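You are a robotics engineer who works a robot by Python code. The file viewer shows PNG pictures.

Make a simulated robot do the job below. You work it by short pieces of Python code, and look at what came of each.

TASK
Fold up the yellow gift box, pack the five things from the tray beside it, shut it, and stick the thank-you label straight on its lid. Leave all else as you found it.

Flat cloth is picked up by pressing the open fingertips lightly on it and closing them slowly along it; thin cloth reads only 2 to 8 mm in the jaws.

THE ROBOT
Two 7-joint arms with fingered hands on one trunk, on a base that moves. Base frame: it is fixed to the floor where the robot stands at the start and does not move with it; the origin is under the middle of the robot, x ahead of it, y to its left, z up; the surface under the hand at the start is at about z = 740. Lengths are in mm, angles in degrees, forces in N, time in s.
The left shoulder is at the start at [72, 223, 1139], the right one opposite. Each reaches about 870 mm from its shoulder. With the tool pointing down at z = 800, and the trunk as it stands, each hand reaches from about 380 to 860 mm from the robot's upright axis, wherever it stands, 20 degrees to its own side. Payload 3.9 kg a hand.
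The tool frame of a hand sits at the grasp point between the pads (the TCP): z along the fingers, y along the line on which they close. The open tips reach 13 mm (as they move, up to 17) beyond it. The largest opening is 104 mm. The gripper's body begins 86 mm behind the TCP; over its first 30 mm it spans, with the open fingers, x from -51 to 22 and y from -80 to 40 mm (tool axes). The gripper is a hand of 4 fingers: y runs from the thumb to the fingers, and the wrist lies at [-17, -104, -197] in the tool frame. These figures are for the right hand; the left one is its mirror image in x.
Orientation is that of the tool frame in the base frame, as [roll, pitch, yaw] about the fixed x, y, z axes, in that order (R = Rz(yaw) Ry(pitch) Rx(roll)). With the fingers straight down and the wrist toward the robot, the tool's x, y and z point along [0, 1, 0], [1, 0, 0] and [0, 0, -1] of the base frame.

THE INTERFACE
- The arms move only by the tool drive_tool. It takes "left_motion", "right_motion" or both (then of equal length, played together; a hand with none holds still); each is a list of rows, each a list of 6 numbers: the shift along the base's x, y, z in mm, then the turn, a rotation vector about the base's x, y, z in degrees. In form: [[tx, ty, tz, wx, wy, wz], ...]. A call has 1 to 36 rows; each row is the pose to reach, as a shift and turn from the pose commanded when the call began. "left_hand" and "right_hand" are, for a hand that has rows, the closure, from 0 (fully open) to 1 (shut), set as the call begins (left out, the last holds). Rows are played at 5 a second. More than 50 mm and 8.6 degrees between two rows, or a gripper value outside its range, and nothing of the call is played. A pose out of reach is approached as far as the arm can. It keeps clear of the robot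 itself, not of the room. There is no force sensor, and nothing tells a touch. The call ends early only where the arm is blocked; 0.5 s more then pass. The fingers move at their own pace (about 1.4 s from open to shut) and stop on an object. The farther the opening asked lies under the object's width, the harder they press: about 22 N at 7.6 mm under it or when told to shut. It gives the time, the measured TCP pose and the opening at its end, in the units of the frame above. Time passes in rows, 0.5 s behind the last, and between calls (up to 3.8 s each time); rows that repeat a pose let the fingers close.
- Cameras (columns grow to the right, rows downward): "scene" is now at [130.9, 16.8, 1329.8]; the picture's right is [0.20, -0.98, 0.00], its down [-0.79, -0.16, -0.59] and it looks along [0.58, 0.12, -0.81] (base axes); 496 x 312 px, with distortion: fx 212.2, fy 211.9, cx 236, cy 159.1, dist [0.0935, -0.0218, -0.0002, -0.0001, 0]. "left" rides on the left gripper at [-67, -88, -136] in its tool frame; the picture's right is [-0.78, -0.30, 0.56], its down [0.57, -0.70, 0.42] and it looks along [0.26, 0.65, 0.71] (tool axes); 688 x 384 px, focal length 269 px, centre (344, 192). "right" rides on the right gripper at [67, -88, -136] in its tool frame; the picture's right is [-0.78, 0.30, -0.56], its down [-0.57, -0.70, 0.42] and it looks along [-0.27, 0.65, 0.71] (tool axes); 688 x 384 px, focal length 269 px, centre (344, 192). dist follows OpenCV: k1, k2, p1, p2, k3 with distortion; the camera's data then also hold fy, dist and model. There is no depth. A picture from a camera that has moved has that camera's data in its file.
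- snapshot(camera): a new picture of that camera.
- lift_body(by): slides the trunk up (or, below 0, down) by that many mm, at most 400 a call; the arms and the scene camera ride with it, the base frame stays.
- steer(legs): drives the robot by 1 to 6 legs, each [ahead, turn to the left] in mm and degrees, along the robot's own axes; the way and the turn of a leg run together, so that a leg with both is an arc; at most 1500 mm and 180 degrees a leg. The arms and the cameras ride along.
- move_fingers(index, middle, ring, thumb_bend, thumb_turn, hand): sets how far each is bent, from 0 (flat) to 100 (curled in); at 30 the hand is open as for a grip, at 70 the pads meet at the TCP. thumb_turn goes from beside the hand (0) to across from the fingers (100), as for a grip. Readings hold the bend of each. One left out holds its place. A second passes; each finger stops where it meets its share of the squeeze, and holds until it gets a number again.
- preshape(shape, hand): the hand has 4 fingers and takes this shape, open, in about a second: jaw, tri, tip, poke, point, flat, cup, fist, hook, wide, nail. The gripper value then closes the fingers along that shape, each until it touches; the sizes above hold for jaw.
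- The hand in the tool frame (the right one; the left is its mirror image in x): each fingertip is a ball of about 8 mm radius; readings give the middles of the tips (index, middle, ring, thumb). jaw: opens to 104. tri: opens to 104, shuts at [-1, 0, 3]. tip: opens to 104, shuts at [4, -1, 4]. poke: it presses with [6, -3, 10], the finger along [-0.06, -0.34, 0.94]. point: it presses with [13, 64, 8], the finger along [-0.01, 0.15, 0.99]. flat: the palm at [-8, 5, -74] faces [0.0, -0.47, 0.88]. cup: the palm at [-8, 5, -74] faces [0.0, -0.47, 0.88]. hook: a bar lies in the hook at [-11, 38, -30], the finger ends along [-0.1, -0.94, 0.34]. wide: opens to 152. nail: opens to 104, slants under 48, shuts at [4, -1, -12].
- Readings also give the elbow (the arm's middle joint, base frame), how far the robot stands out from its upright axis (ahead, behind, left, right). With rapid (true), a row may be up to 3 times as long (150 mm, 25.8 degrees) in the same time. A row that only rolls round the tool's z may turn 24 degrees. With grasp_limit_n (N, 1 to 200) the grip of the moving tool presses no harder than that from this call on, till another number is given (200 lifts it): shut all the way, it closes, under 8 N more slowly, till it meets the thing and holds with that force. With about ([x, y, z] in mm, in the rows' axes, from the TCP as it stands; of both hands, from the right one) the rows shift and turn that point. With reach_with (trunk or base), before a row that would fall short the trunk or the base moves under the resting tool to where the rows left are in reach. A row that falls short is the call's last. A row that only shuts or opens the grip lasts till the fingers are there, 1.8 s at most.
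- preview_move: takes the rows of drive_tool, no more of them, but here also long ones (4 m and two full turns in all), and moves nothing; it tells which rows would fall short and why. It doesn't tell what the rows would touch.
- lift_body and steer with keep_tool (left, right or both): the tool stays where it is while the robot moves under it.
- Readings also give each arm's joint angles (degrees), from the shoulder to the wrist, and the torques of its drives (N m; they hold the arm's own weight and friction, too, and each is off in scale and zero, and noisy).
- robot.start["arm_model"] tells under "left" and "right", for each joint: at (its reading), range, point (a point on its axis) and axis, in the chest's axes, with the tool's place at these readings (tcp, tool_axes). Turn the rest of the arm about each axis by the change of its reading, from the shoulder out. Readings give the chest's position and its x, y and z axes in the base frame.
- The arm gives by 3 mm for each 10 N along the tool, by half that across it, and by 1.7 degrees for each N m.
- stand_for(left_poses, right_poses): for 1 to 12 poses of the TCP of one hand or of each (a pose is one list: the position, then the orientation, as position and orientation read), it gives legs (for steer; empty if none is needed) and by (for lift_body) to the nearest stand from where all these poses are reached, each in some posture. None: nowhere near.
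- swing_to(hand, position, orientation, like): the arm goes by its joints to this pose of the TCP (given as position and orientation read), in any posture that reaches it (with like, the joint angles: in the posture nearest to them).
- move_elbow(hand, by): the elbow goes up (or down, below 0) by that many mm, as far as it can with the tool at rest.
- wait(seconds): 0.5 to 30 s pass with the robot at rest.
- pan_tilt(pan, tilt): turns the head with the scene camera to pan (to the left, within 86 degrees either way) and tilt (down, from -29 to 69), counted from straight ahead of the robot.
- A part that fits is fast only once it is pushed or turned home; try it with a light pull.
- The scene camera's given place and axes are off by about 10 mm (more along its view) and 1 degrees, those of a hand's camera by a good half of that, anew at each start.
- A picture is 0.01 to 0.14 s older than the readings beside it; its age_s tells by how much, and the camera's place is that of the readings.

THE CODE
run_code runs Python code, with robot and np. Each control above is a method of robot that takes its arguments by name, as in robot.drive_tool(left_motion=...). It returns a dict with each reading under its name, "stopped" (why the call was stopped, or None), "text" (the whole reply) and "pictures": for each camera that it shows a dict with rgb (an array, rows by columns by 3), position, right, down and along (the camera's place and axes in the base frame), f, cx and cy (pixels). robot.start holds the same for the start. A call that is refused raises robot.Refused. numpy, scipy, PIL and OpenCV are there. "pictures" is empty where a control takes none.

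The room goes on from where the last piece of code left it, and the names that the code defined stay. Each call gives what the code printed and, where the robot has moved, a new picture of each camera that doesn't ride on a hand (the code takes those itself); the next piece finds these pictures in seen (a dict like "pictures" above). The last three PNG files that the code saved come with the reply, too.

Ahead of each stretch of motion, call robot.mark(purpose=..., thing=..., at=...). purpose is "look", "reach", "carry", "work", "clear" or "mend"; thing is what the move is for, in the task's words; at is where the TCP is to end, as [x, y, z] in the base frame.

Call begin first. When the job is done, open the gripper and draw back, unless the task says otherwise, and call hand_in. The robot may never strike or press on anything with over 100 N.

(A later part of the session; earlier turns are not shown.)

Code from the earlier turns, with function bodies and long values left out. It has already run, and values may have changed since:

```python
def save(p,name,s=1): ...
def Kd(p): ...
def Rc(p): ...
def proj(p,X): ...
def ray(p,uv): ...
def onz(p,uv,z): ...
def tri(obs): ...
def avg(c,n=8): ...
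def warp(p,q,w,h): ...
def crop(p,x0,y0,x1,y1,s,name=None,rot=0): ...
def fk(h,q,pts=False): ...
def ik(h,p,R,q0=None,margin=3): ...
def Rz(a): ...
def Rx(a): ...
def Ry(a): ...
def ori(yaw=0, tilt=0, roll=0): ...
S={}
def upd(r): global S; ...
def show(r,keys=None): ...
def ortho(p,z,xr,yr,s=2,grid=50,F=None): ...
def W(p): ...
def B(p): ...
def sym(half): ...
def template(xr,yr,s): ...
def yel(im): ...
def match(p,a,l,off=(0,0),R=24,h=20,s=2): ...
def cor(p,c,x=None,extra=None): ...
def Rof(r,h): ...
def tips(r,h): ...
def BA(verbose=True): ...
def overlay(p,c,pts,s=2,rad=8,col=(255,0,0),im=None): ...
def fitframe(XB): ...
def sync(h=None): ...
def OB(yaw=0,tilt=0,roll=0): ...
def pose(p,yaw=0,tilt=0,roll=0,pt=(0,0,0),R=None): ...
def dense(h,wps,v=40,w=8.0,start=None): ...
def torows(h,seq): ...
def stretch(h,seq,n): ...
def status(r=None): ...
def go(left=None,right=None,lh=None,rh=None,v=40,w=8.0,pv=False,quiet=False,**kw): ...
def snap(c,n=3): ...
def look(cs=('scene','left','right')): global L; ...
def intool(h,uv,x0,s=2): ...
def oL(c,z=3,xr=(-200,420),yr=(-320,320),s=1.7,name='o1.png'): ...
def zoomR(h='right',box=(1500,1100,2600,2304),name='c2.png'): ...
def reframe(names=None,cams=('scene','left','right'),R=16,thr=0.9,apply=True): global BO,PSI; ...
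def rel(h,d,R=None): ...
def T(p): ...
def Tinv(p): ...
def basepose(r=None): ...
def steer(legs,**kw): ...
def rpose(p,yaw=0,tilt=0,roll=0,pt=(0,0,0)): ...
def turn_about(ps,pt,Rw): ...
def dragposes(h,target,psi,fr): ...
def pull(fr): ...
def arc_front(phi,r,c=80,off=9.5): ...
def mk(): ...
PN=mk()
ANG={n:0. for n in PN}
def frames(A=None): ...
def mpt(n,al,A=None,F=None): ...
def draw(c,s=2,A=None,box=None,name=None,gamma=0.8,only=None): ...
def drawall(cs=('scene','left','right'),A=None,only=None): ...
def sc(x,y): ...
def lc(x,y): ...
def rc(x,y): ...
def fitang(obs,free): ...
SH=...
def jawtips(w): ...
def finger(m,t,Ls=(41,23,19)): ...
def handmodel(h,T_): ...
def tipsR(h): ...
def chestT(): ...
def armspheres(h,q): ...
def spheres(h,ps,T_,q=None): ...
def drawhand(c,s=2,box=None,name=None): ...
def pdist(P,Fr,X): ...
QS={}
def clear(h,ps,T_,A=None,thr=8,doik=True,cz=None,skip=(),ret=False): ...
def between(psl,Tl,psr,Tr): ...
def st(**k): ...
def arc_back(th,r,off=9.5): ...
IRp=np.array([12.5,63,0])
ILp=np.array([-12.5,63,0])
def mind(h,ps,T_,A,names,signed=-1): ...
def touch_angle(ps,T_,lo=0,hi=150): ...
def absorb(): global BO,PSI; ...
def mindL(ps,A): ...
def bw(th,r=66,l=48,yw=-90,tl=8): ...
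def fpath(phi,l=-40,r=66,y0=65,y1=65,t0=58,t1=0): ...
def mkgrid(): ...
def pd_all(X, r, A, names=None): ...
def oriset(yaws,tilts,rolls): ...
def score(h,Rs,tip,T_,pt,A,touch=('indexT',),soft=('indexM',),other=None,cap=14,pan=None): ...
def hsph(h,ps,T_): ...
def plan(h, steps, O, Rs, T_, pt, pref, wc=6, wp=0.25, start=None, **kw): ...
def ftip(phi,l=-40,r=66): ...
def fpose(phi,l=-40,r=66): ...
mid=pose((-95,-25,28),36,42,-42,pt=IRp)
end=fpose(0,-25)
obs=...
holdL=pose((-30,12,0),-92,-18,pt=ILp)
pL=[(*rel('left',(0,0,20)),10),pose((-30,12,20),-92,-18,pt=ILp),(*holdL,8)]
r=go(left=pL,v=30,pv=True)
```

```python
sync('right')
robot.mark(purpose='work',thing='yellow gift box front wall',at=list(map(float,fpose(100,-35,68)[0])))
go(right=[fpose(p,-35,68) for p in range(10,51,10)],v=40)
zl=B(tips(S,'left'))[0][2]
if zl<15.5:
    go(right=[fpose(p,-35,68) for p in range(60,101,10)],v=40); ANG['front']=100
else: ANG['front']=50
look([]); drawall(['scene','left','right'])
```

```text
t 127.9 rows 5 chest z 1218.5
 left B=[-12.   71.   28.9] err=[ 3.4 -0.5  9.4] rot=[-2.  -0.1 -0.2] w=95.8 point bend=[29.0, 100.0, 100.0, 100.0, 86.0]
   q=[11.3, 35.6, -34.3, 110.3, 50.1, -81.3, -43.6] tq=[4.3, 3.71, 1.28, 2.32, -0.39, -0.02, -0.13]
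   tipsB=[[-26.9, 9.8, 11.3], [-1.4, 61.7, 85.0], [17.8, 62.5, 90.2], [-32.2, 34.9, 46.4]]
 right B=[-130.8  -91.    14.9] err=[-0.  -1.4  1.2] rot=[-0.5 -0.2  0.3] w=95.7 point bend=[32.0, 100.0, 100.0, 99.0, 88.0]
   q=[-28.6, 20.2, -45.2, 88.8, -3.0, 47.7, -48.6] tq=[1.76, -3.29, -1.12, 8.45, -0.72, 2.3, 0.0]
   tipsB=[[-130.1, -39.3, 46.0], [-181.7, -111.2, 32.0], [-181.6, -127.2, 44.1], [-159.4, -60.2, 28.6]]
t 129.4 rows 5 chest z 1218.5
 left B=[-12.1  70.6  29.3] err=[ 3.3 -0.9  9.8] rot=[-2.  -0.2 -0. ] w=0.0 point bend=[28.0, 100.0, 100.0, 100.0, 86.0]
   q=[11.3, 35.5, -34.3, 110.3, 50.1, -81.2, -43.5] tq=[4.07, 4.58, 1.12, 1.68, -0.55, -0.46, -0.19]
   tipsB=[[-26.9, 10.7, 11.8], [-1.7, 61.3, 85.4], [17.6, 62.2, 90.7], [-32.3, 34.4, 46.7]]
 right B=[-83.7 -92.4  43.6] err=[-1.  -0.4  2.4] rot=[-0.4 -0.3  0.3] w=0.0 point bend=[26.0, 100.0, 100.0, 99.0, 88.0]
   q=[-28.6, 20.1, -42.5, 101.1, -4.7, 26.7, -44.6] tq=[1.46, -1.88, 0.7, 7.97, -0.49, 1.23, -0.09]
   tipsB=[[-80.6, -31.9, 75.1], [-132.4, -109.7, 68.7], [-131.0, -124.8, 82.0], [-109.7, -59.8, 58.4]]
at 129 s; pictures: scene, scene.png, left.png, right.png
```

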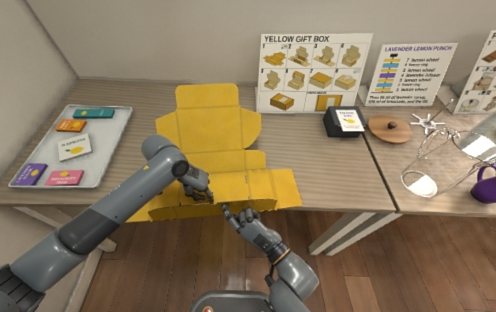

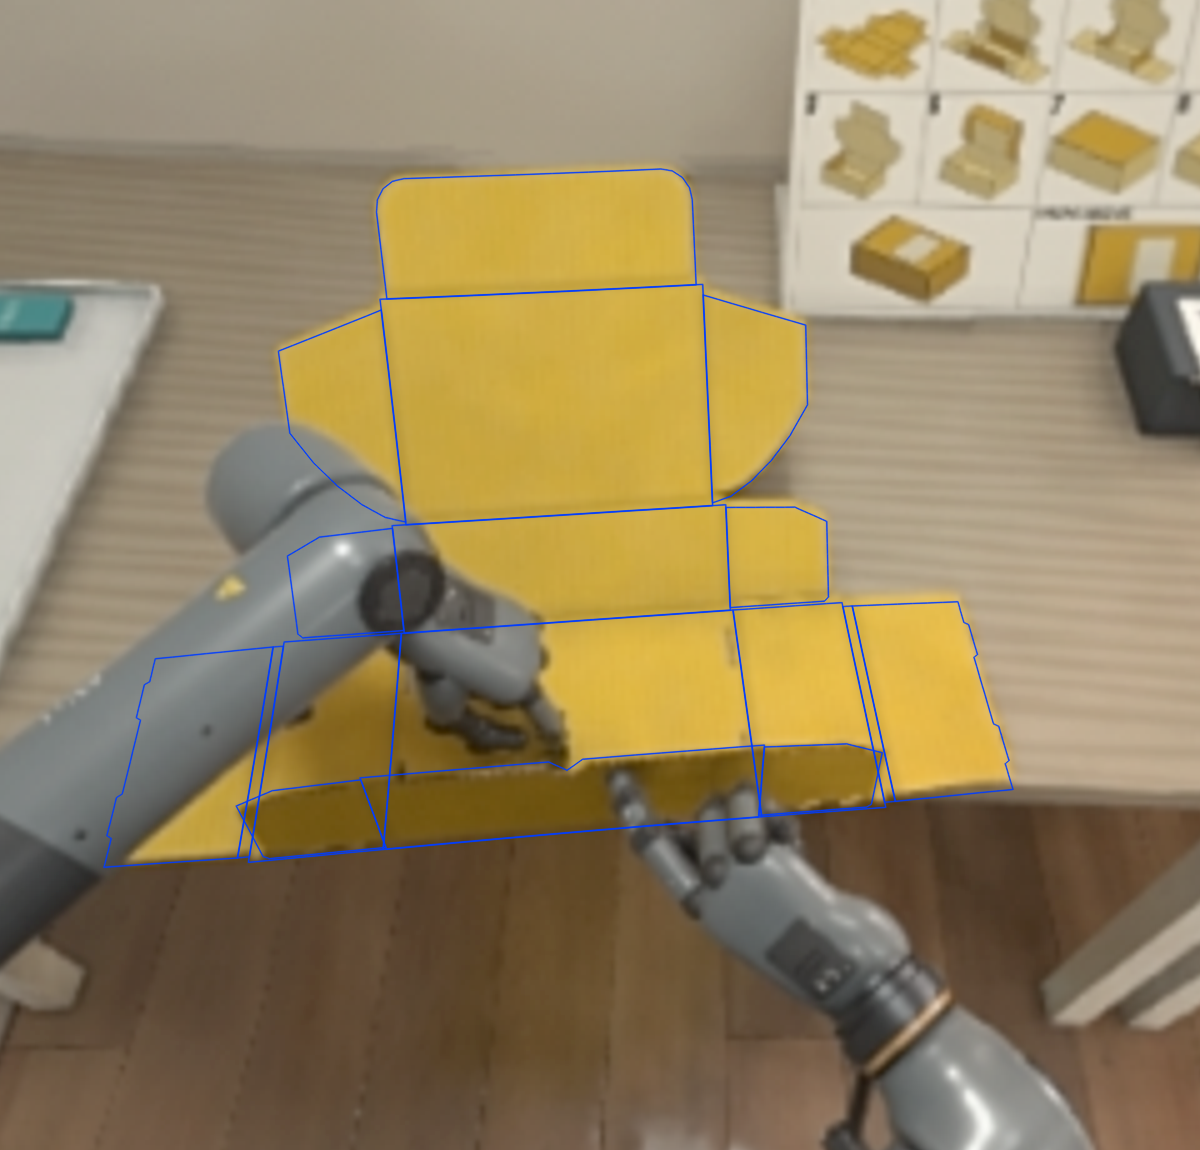

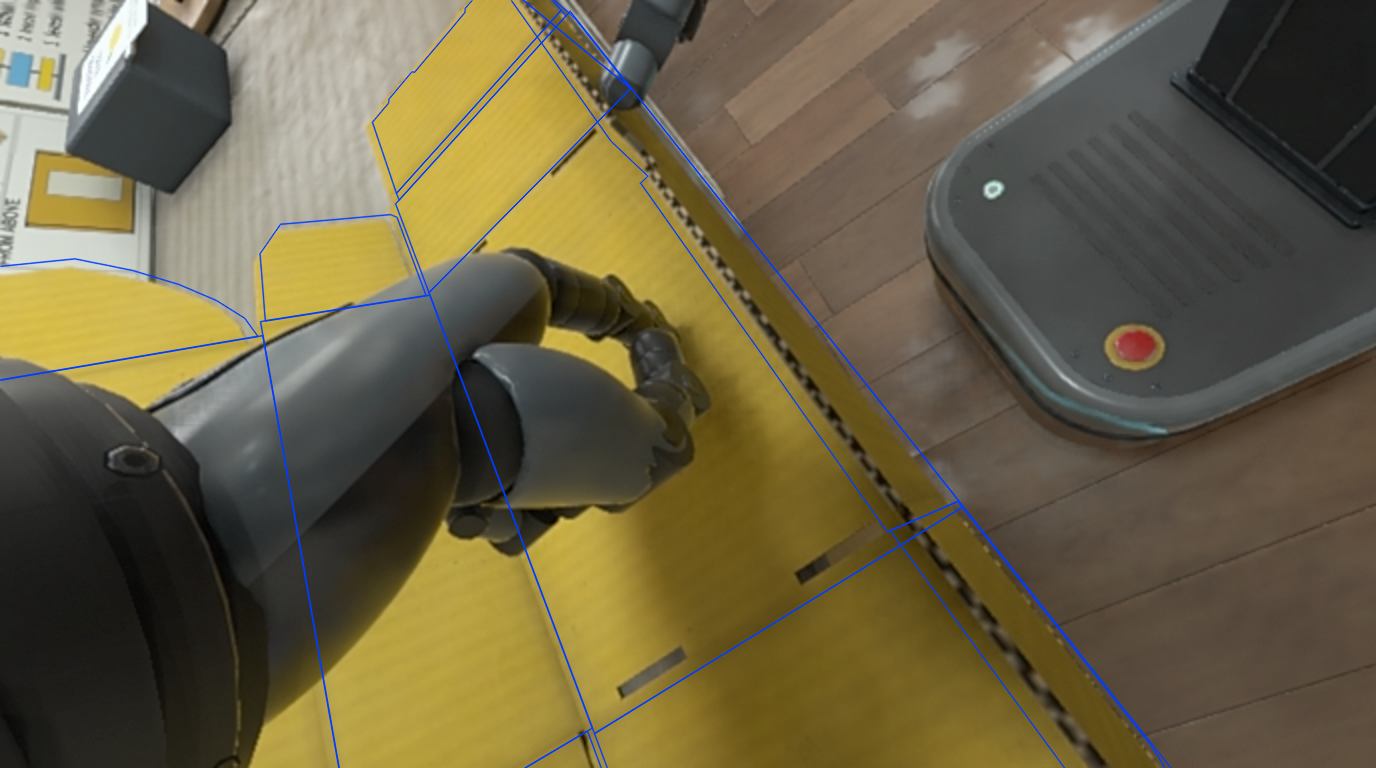

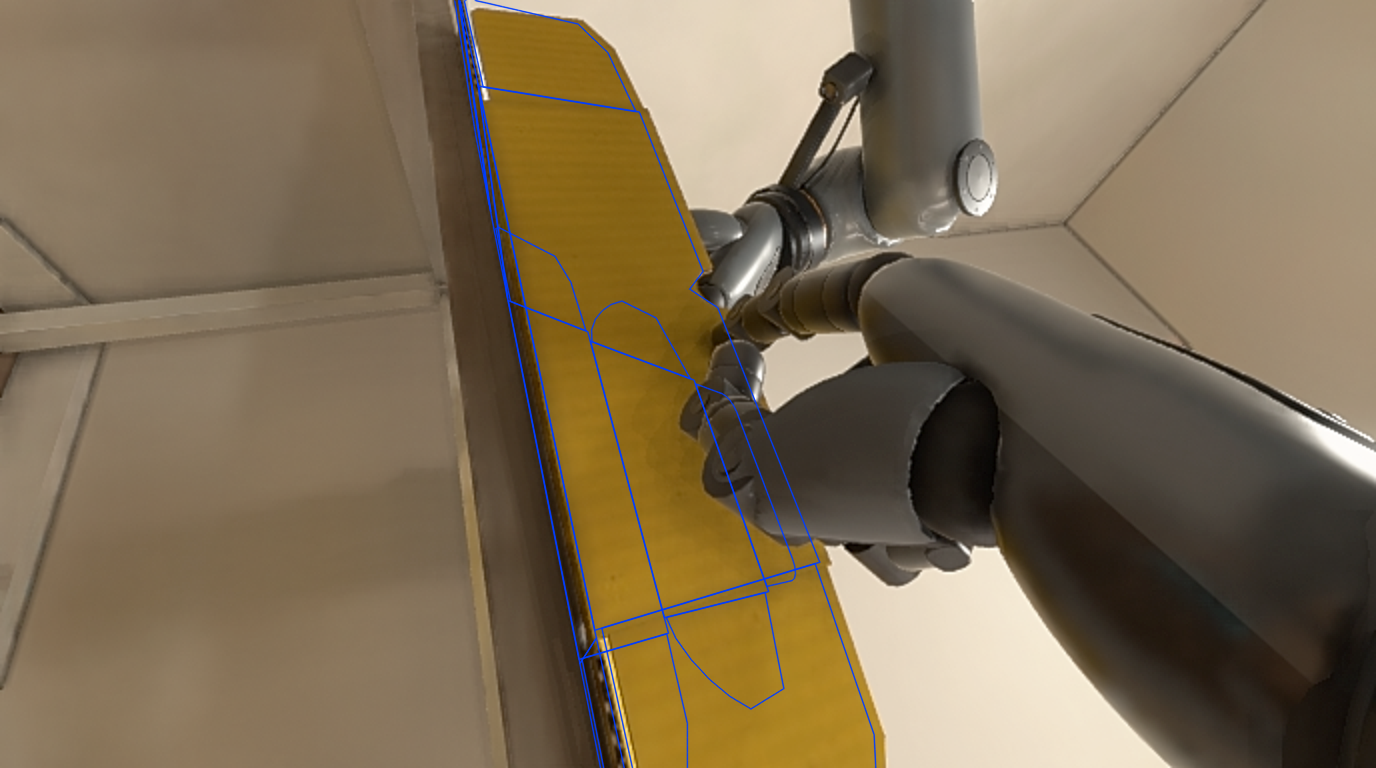

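```python
QS.clear()
holdL=pose((30,15,0),-85,-18,pt=ILp)
for ph in(120,140,150,160,175): print(ph,clear('left',holdL,SH['point'],st(front=ph),thr=14,skip=('floor',)),between(holdL,SH['point'],fpose(ph,-35,62),SH['point']))
robot.mark(purpose='work',thing='yellow gift box front wall',at=list(map(float,fpose(40,-35,60)[0])))
go(right=[fpose(p,-35,r_) for p,r_ in((85,64),(70,62),(55,60),(40,60))],v=40,quiet=True)
pL=[pose((-28,12,22),-92,-18,pt=ILp),pose((30,15,20),-85,-18,pt=ILp),(*holdL,10)]
robot.mark(purpose='reach',thing='yellow gift box',at=list(map(float,holdL[0])))
go(left=pL,v=30)
ANG['front']=55
look([]); drawall(['scene','left','right'])
```

```text
120 ik0 el99 w-80 TABLE indexT:-8 hands indexP/indexT:81
140 ik0 el99 w-80 TABLE indexT:-8 hands indexP/indexT:63
150 ik0 el99 w-80 TABLE indexT:-8 hands indexP/indexT:56
160 ik0 el99 w-80 TABLE indexT:-8 hands indexP/indexT:52
175 ik0 el99 w-80 TABLE indexT:-8 hands indexM/indexT:49
t 132.2 rows 5 chest z 1218.0
 left B=[39.2 73.  29.3] err=[ 2.  -2.8  9.8] rot=[-1.7 -0.1  0.1] w=95.8 point bend=[30.0, 100.0, 100.0, 100.0, 86.0]
   q=[17.8, 32.7, -32.9, 100.4, 50.8, -80.1, -40.8] tq=[5.18, 4.7, 2.15, 1.88, -0.76, -0.1, -0.22]
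   tipsB=[[30.9, 12.6, 11.9], [51.1, 64.8, 85.3], [70.1, 68.0, 90.5], [23.8, 34.5, 46.6]]
 right B=[-129.2  -92.     0.5] err=[ 1.8 -2.9  2.3] rot=[-0.1  0.2 -0. ] w=96.0 point bend=[30.0, 100.0, 100.0, 99.0, 88.0]
   q=[-26.5, 19.4, -45.5, 84.3, -2.2, 50.6, -47.4] tq=[0.18, -1.84, -0.89, 5.77, -0.6, 1.21, -0.05]
   tipsB=[[-130.1, -38.7, 33.8], [-179.9, -113.0, 17.5], [-179.5, -129.4, 29.2], [-158.1, -61.8, 15.1]]
at 132 s; pictures: scene, scene.png, left.png, right.png
```

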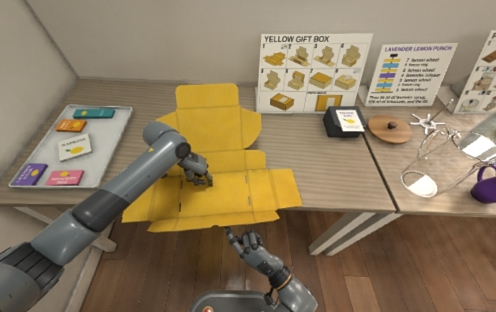

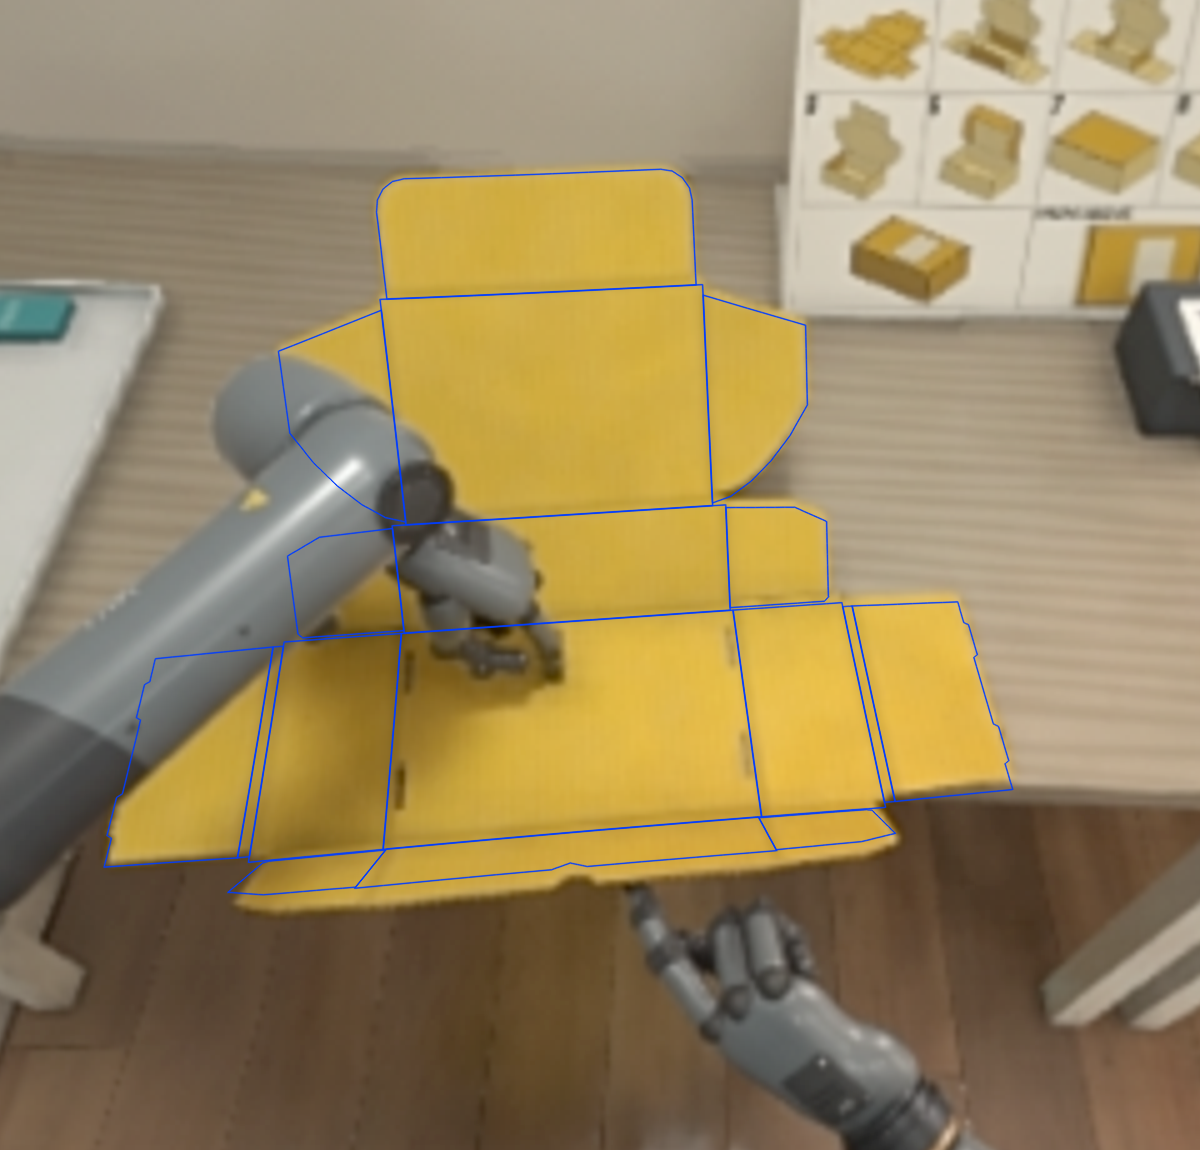

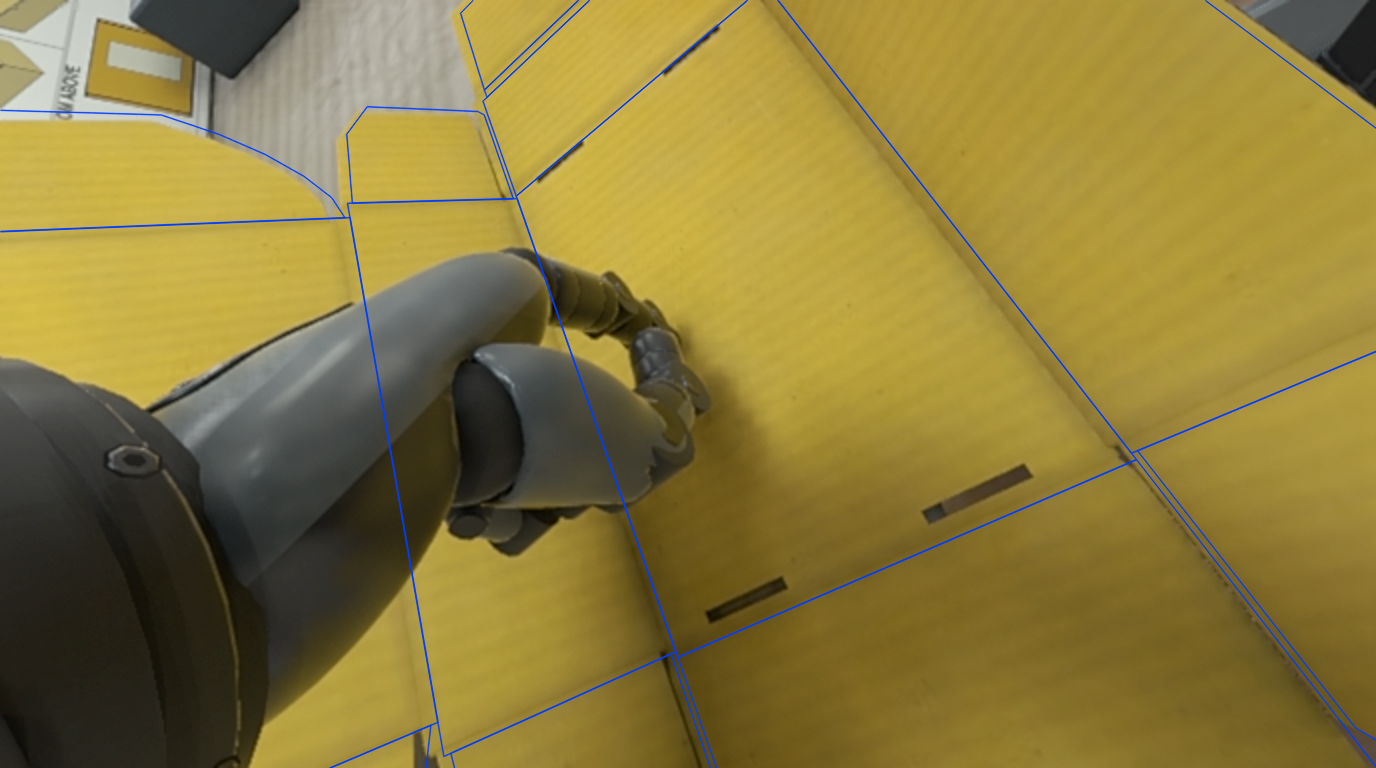

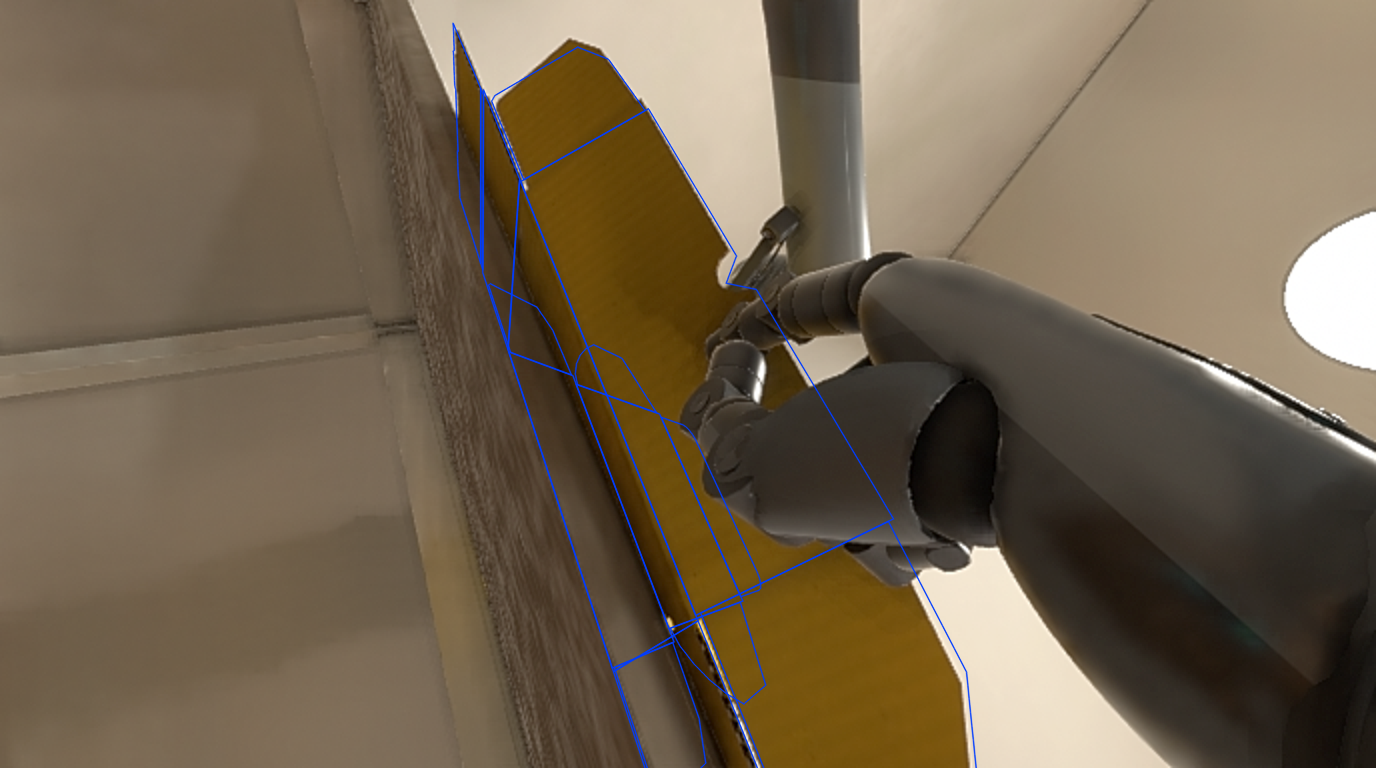

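```python
obs=[(sc(1012,786),'roR',(-73,-286)),(sc(960,596),'roR',(73,-286)),(sc(899,843),'efR',(-141,-191)),(sc(234,903),'efL',(-141,191)),
(sc(279,346),'dustL',(281,179)),(sc(806,320),'dustR',(281,-179)),(lc(1120,452),'floor',(-79,119)),(lc(1028,471),'floor',(-57,114)),(lc(926,517),'floor',(-25,114)),(lc(708,616),'floor',(57,114)),(rc(961,683),'efR',(-153,-168)),(rc(453,24),'roL',(-73,286)),(rc(570,40),'efL',(-141,191)),(rc(728,252),'front',(-158,10)),(rc(744,290),'front',(-158,-10))]
fitang(obs,['front','back','da','dl','dpsi']); absorb(); status()
print(clear('right',(np.array(S['right_position']),Rof(S,'right')),tipsR('right')))
```

```text
{'front': 47.0, 'back': 48.3, 'da': 3.7, 'dl': -1.6, 'dpsi': 0.3} res px [ 0.2 -1.  -0.6 -0.2 -0.2 -0.8 -0.1 -0.2 -0.1  0.4 -0.3  0.  -1.3  1.2
  0.1  1.4  0.4  1.5  2.3  0.9  2.1  2.3  0.2  1.7  0.3  0.3  0.8  0.3
  2.9 -1.4]
box T [330.3 404.7 739. ] 6.5
 left B=[36.  74.3 29.3] err=[ 2.  -2.8  9.8] rot=[-1.7 -0.1  0.1] w=95.8 point bend=[30.0, 100.0, 100.0, 100.0, 86.0]
   q=[17.8, 32.7, -32.9, 100.4, 50.8, -80.1, -40.8] tq=[5.18, 4.7, 2.15, 1.88, -0.76, -0.1, -0.22]
   tipsB=[[27.3, 14.0, 11.9], [47.8, 66.1, 85.3], [66.8, 69.2, 90.5], [20.3, 35.9, 46.6]]
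 right B=[-133.4  -89.7    0.5] err=[ 1.8 -2.9  2.3] rot=[-0.1  0.2 -0. ] w=96.0 point bend=[30.0, 100.0, 100.0, 99.0, 88.0]
   q=[-26.5, 19.4, -45.5, 84.3, -2.2, 50.6, -47.4] tq=[0.18, -1.84, -0.89, 5.77, -0.6, 1.21, -0.05]
   tipsB=[[-134.0, -36.3, 33.8], [-184.2, -110.4, 17.5], [-184.0, -126.7, 29.2], [-162.1, -59.2, 15.1]]
ik0 el86 w50
at 132 s; pictures: none, as the robot has not moved
```

```python
sync('right')
robot.mark(purpose='work',thing='yellow gift box front wall',at=list(map(float,fpose(150,-35,62)[0])))
go(right=[fpose(p,-35,62) for p in range(50,151,10)],v=40)
ANG['front']=148
look([]); drawall(['scene','left','right'])
```

```text
t 134.8 rows 11 chest z 1218.3
 left B=[35.8 74.6 29. ] err=[ 1.7 -2.5  9.5] rot=[-1.8 -0.3  0.3] w=0.1 point bend=[29.0, 100.0, 100.0, 100.0, 86.0]
   q=[17.7, 32.7, -32.8, 100.2, 50.7, -79.9, -40.8] tq=[5.27, 3.99, 1.48, 2.97, -0.07, -0.29, -0.14]
   tipsB=[[27.6, 13.4, 11.1], [47.4, 66.5, 85.0], [66.4, 69.7, 90.3], [20.1, 36.2, 46.3]]
 right B=[-50.9 -94.7  34.6] err=[-4.8  1.6  5.1] rot=[ 1.  -0.8  0.9] w=0.1 point bend=[27.0, 100.0, 100.0, 99.0, 88.0]
   q=[-20.6, 21.4, -43.4, 111.7, -5.6, -13.7, -35.3] tq=[4.05, -1.6, 1.28, 4.63, -0.67, 0.12, -0.18]
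   tipsB=[[-36.7, -31.2, 48.7], [-86.4, -104.0, 78.8], [-79.8, -116.3, 93.3], [-70.2, -58.4, 51.1]]
at 135 s; pictures: scene, scene.png, left.png, right.png
```

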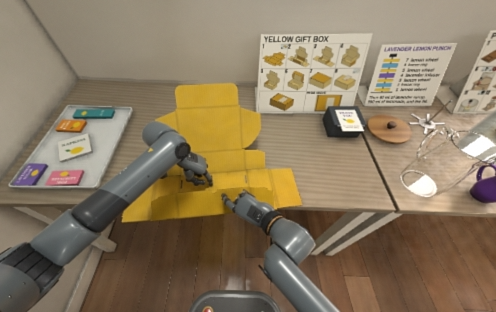

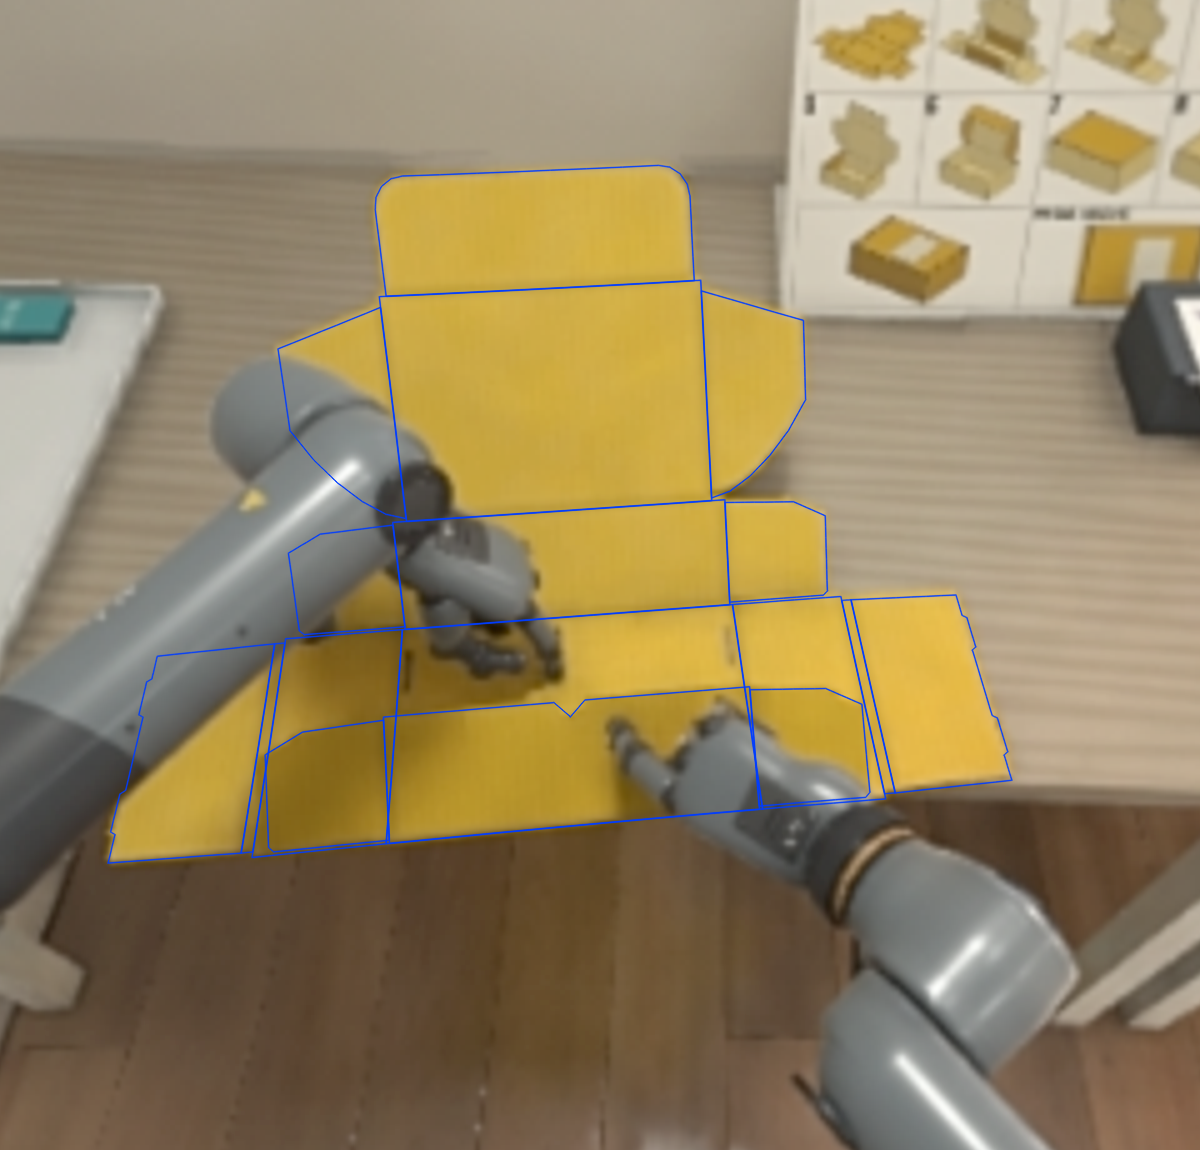

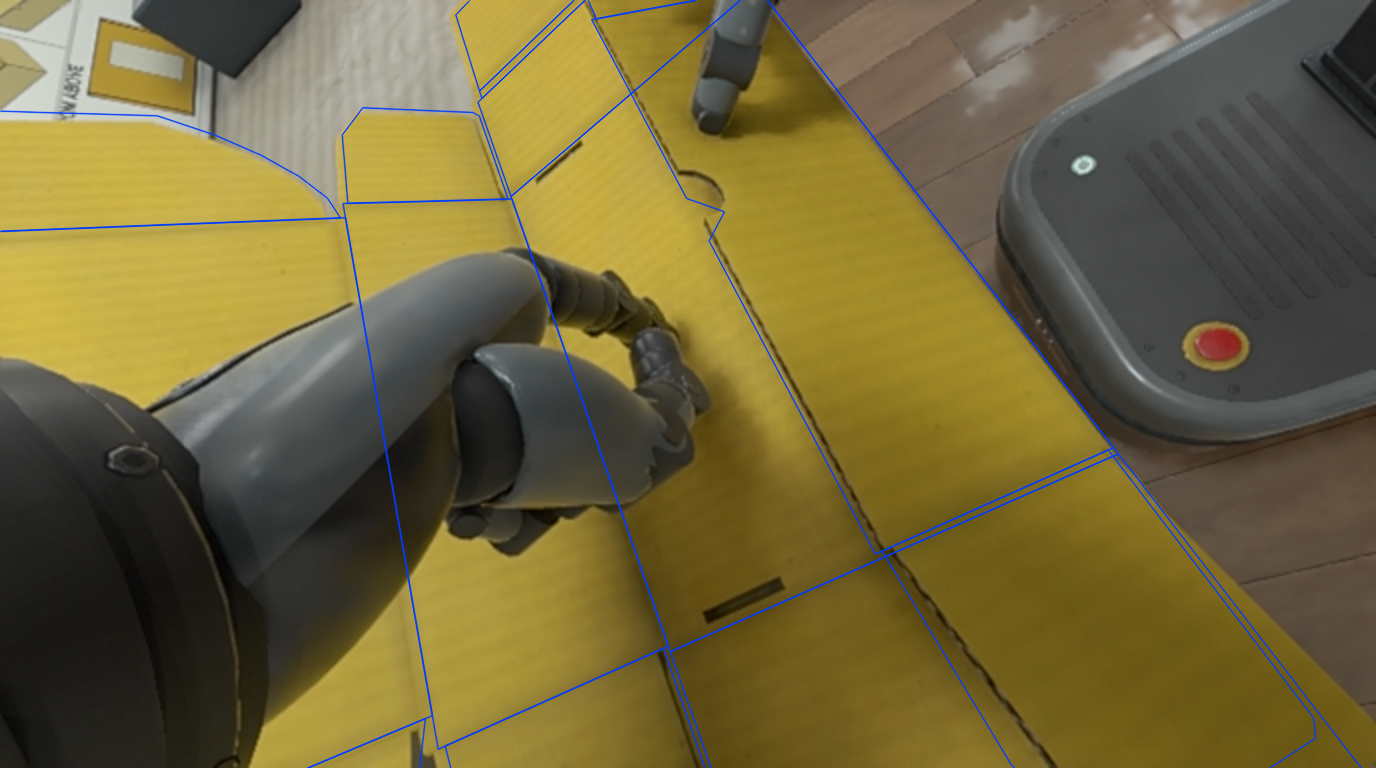

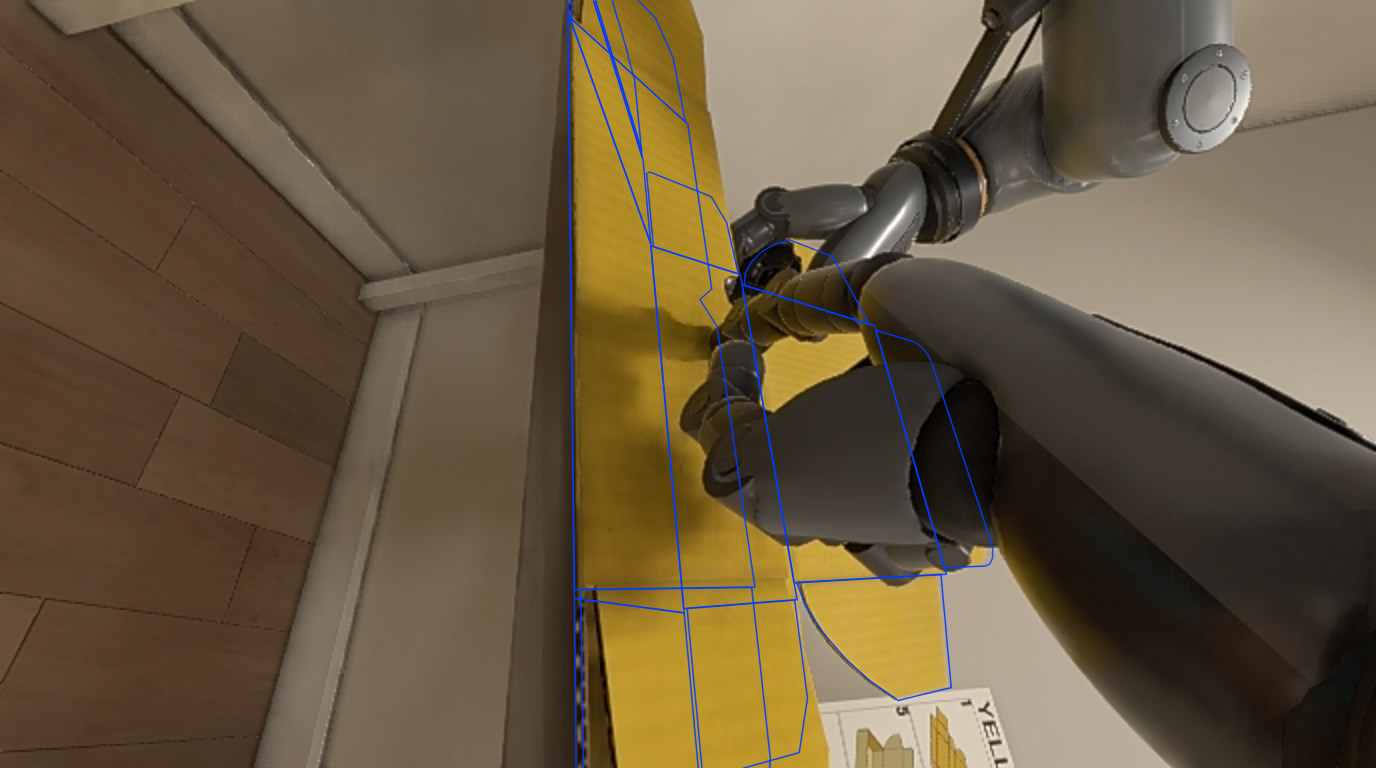

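```python
def fang():
    t=B(tips(S,'right'))[0]; x,z=t[0]+79.6,t[2]-1.5; r=np.hypot(x,z); return 180-np.degrees(np.arctan2(z,x))+np.degrees(np.arcsin(9.5/r)),r
print(fang())
robot.mark(purpose='work',thing='yellow gift box front wall',at=list(map(float,fpose(180,-35,62)[0])))
go(right=[fpose(p,-35,63) for p in (158,166)],v=40); a1=fang(); print(a1)
if a1[0]>150:
    go(right=[fpose(p,-35,64) for p in (173,180)],v=40); print(fang())
ANG['front']=fang()[0]
look([]); drawall(['scene','left','right'])
```

```text
(np.float64(140.88559467378124), np.float64(63.77198449739295))
t 135.7 rows 2 chest z 1218.0
 left B=[35.9 74.4 29.4] err=[ 1.8 -2.7  9.9] rot=[-1.5 -0.6  0.8] w=0.1 point bend=[28.0, 100.0, 100.0, 100.0, 86.0]
   q=[17.7, 32.6, -32.9, 100.1, 50.1, -79.6, -40.4] tq=[4.21, 4.15, 1.18, 3.71, 0.81, -1.09, -0.34]
   tipsB=[[28.7, 12.2, 11.1], [47.3, 66.1, 85.4], [66.2, 69.4, 90.8], [20.5, 35.8, 46.4]]
 right B=[-43.8 -94.3  34.7] err=[-6.4  2.6 12.6] rot=[ 3.  -1.5  1.7] w=0.1 point bend=[28.0, 100.0, 100.0, 99.0, 88.0]
   q=[-15.4, 22.0, -44.2, 114.1, -0.2, -26.9, -35.4] tq=[2.84, -0.22, 0.73, -2.47, -0.33, -1.77, -0.45]
   tipsB=[[-29.0, -30.0, 43.7], [-73.4, -101.6, 83.4], [-64.9, -113.1, 97.6], [-61.5, -57.4, 51.6]]
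(np.float64(148.47445329853343), np.float64(65.84976988329436))
at 136 s; pictures: scene, scene.png, left.png, right.png
```

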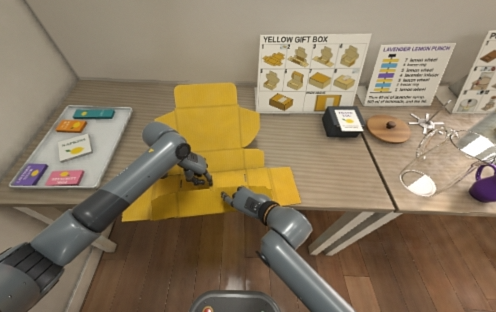

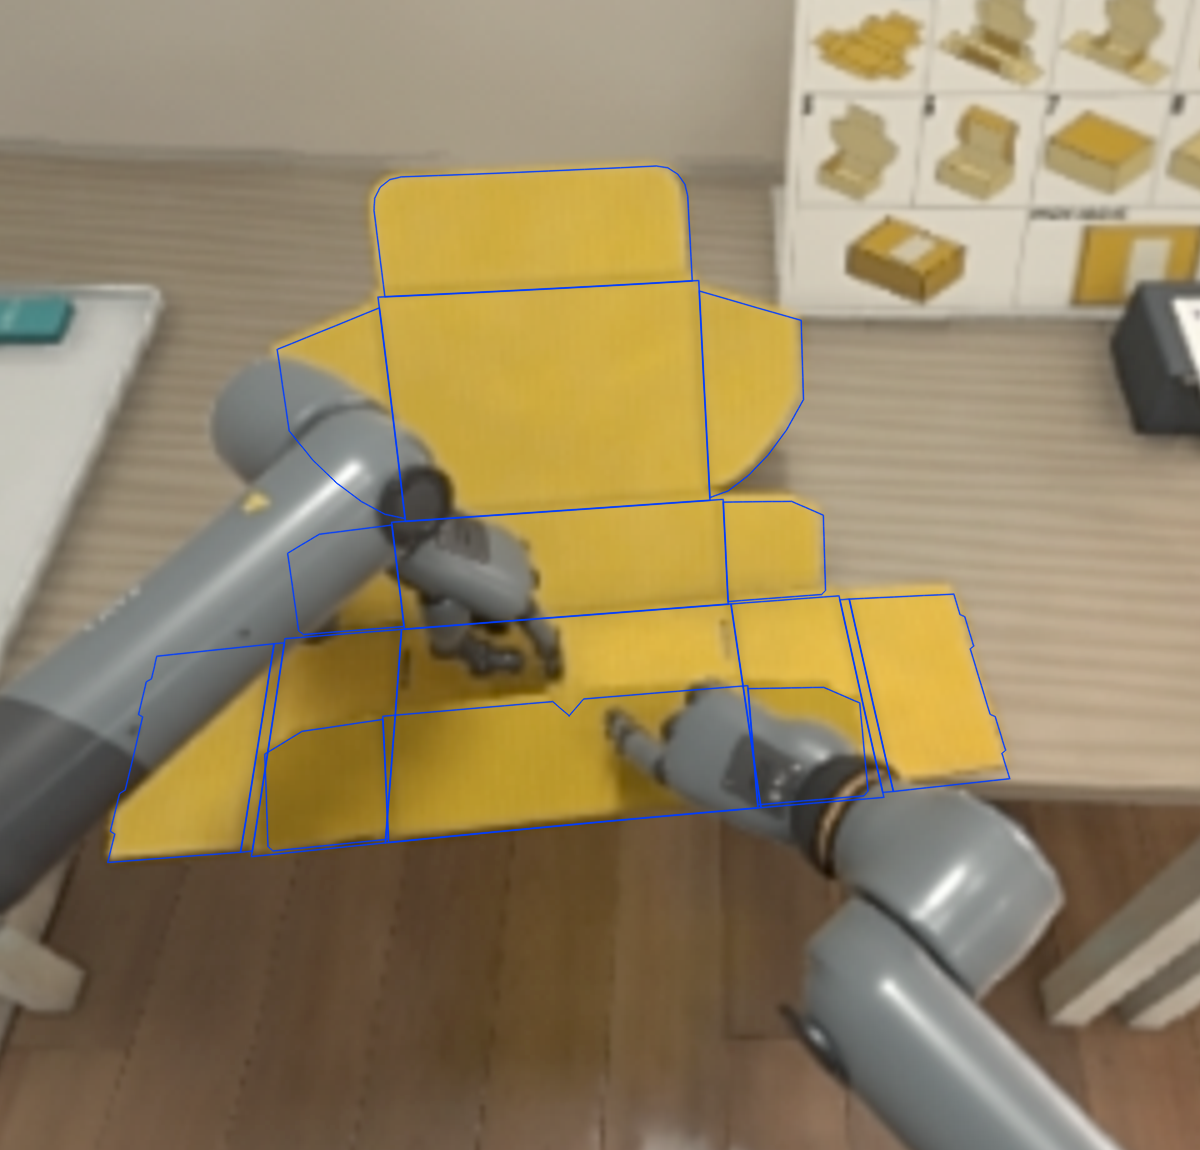

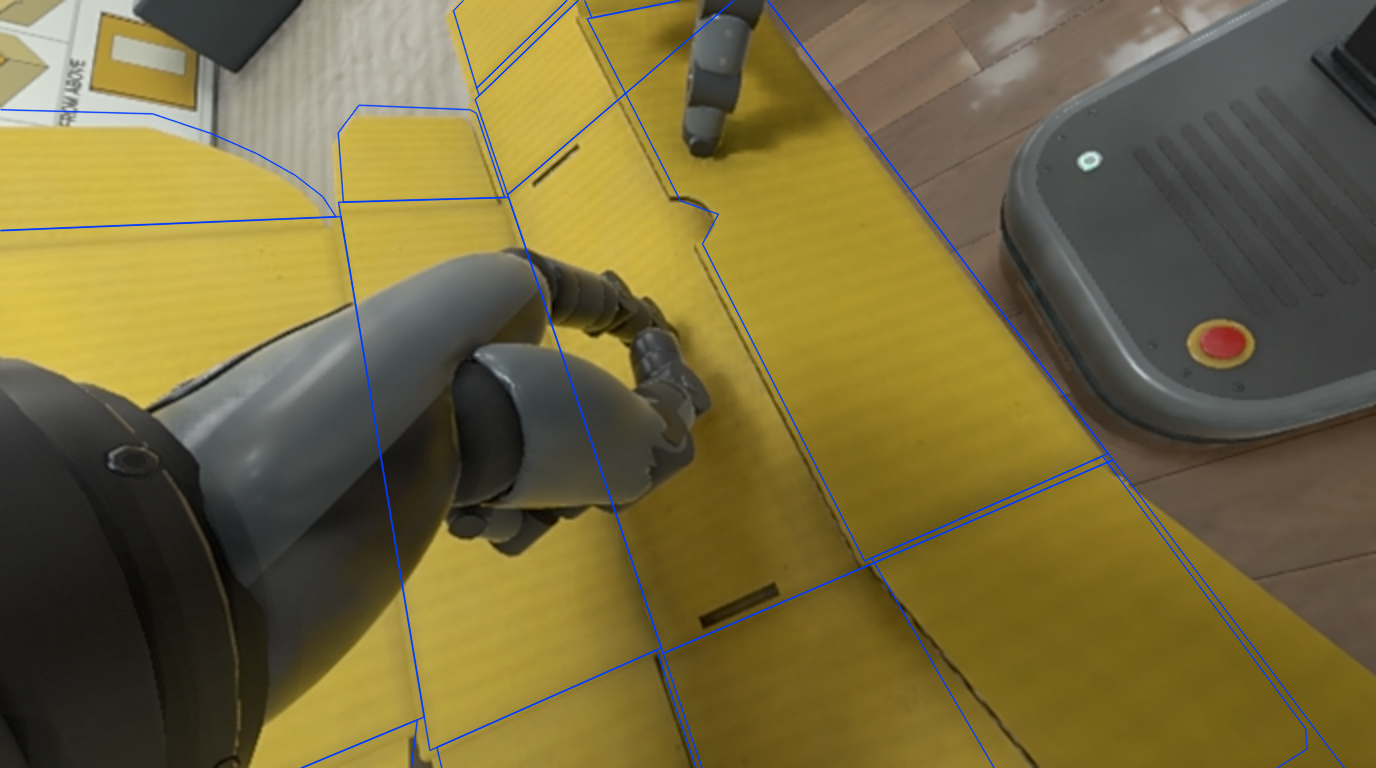

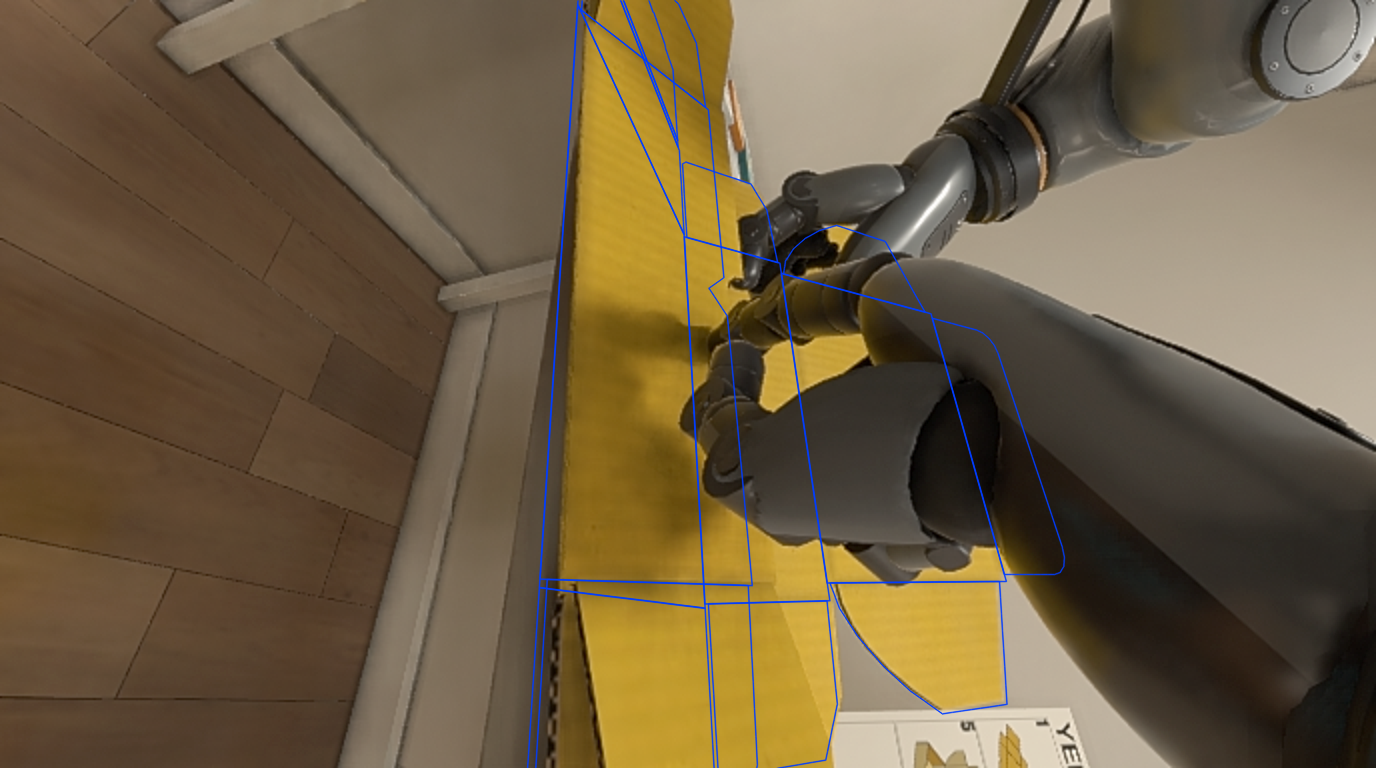

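```python
robot.mark(purpose='clear',thing='yellow gift box front wall',at=list(map(float,fpose(60,-60,62)[0])))
go(right=[fpose(p,l_,62) for p,l_ in ((150,-35),(132,-35),(114,-35),(96,-40),(78,-48),(60,-60))],v=40,w=8.5)
ANG['front']=73
look([]); drawall(['scene','left','right'])
```

```text
t 138.1 rows 9 chest z 1218.5
 left B=[35.5 74.8 29. ] err=[ 1.5 -2.3  9.5] rot=[-2.1 -0.3  0.3] w=96.1 point bend=[29.0, 100.0, 100.0, 100.0, 86.0]
   q=[17.8, 32.6, -32.8, 100.3, 50.8, -79.8, -40.8] tq=[5.51, 4.96, 2.12, 1.45, -0.84, -0.62, -0.22]
   tipsB=[[27.5, 13.1, 11.3], [47.3, 67.0, 85.1], [66.3, 70.2, 90.3], [20.0, 36.5, 46.6]]
 right B=[-119.8 -113.1   16. ] err=[ 0.   2.  -1.4] rot=[-0.1 -0.1 -0.2] w=96.0 point bend=[30.0, 100.0, 100.0, 99.0, 88.0]
   q=[-27.7, 21.6, -42.8, 89.5, -2.6, 47.2, -46.4] tq=[0.47, -1.28, -0.76, 6.15, -0.58, 1.25, -0.1]
   tipsB=[[-118.3, -57.8, 48.1], [-171.2, -131.9, 33.3], [-171.4, -147.9, 45.6], [-147.7, -81.5, 29.6]]
at 138 s; pictures: scene, scene.png, left.png, right.png
```

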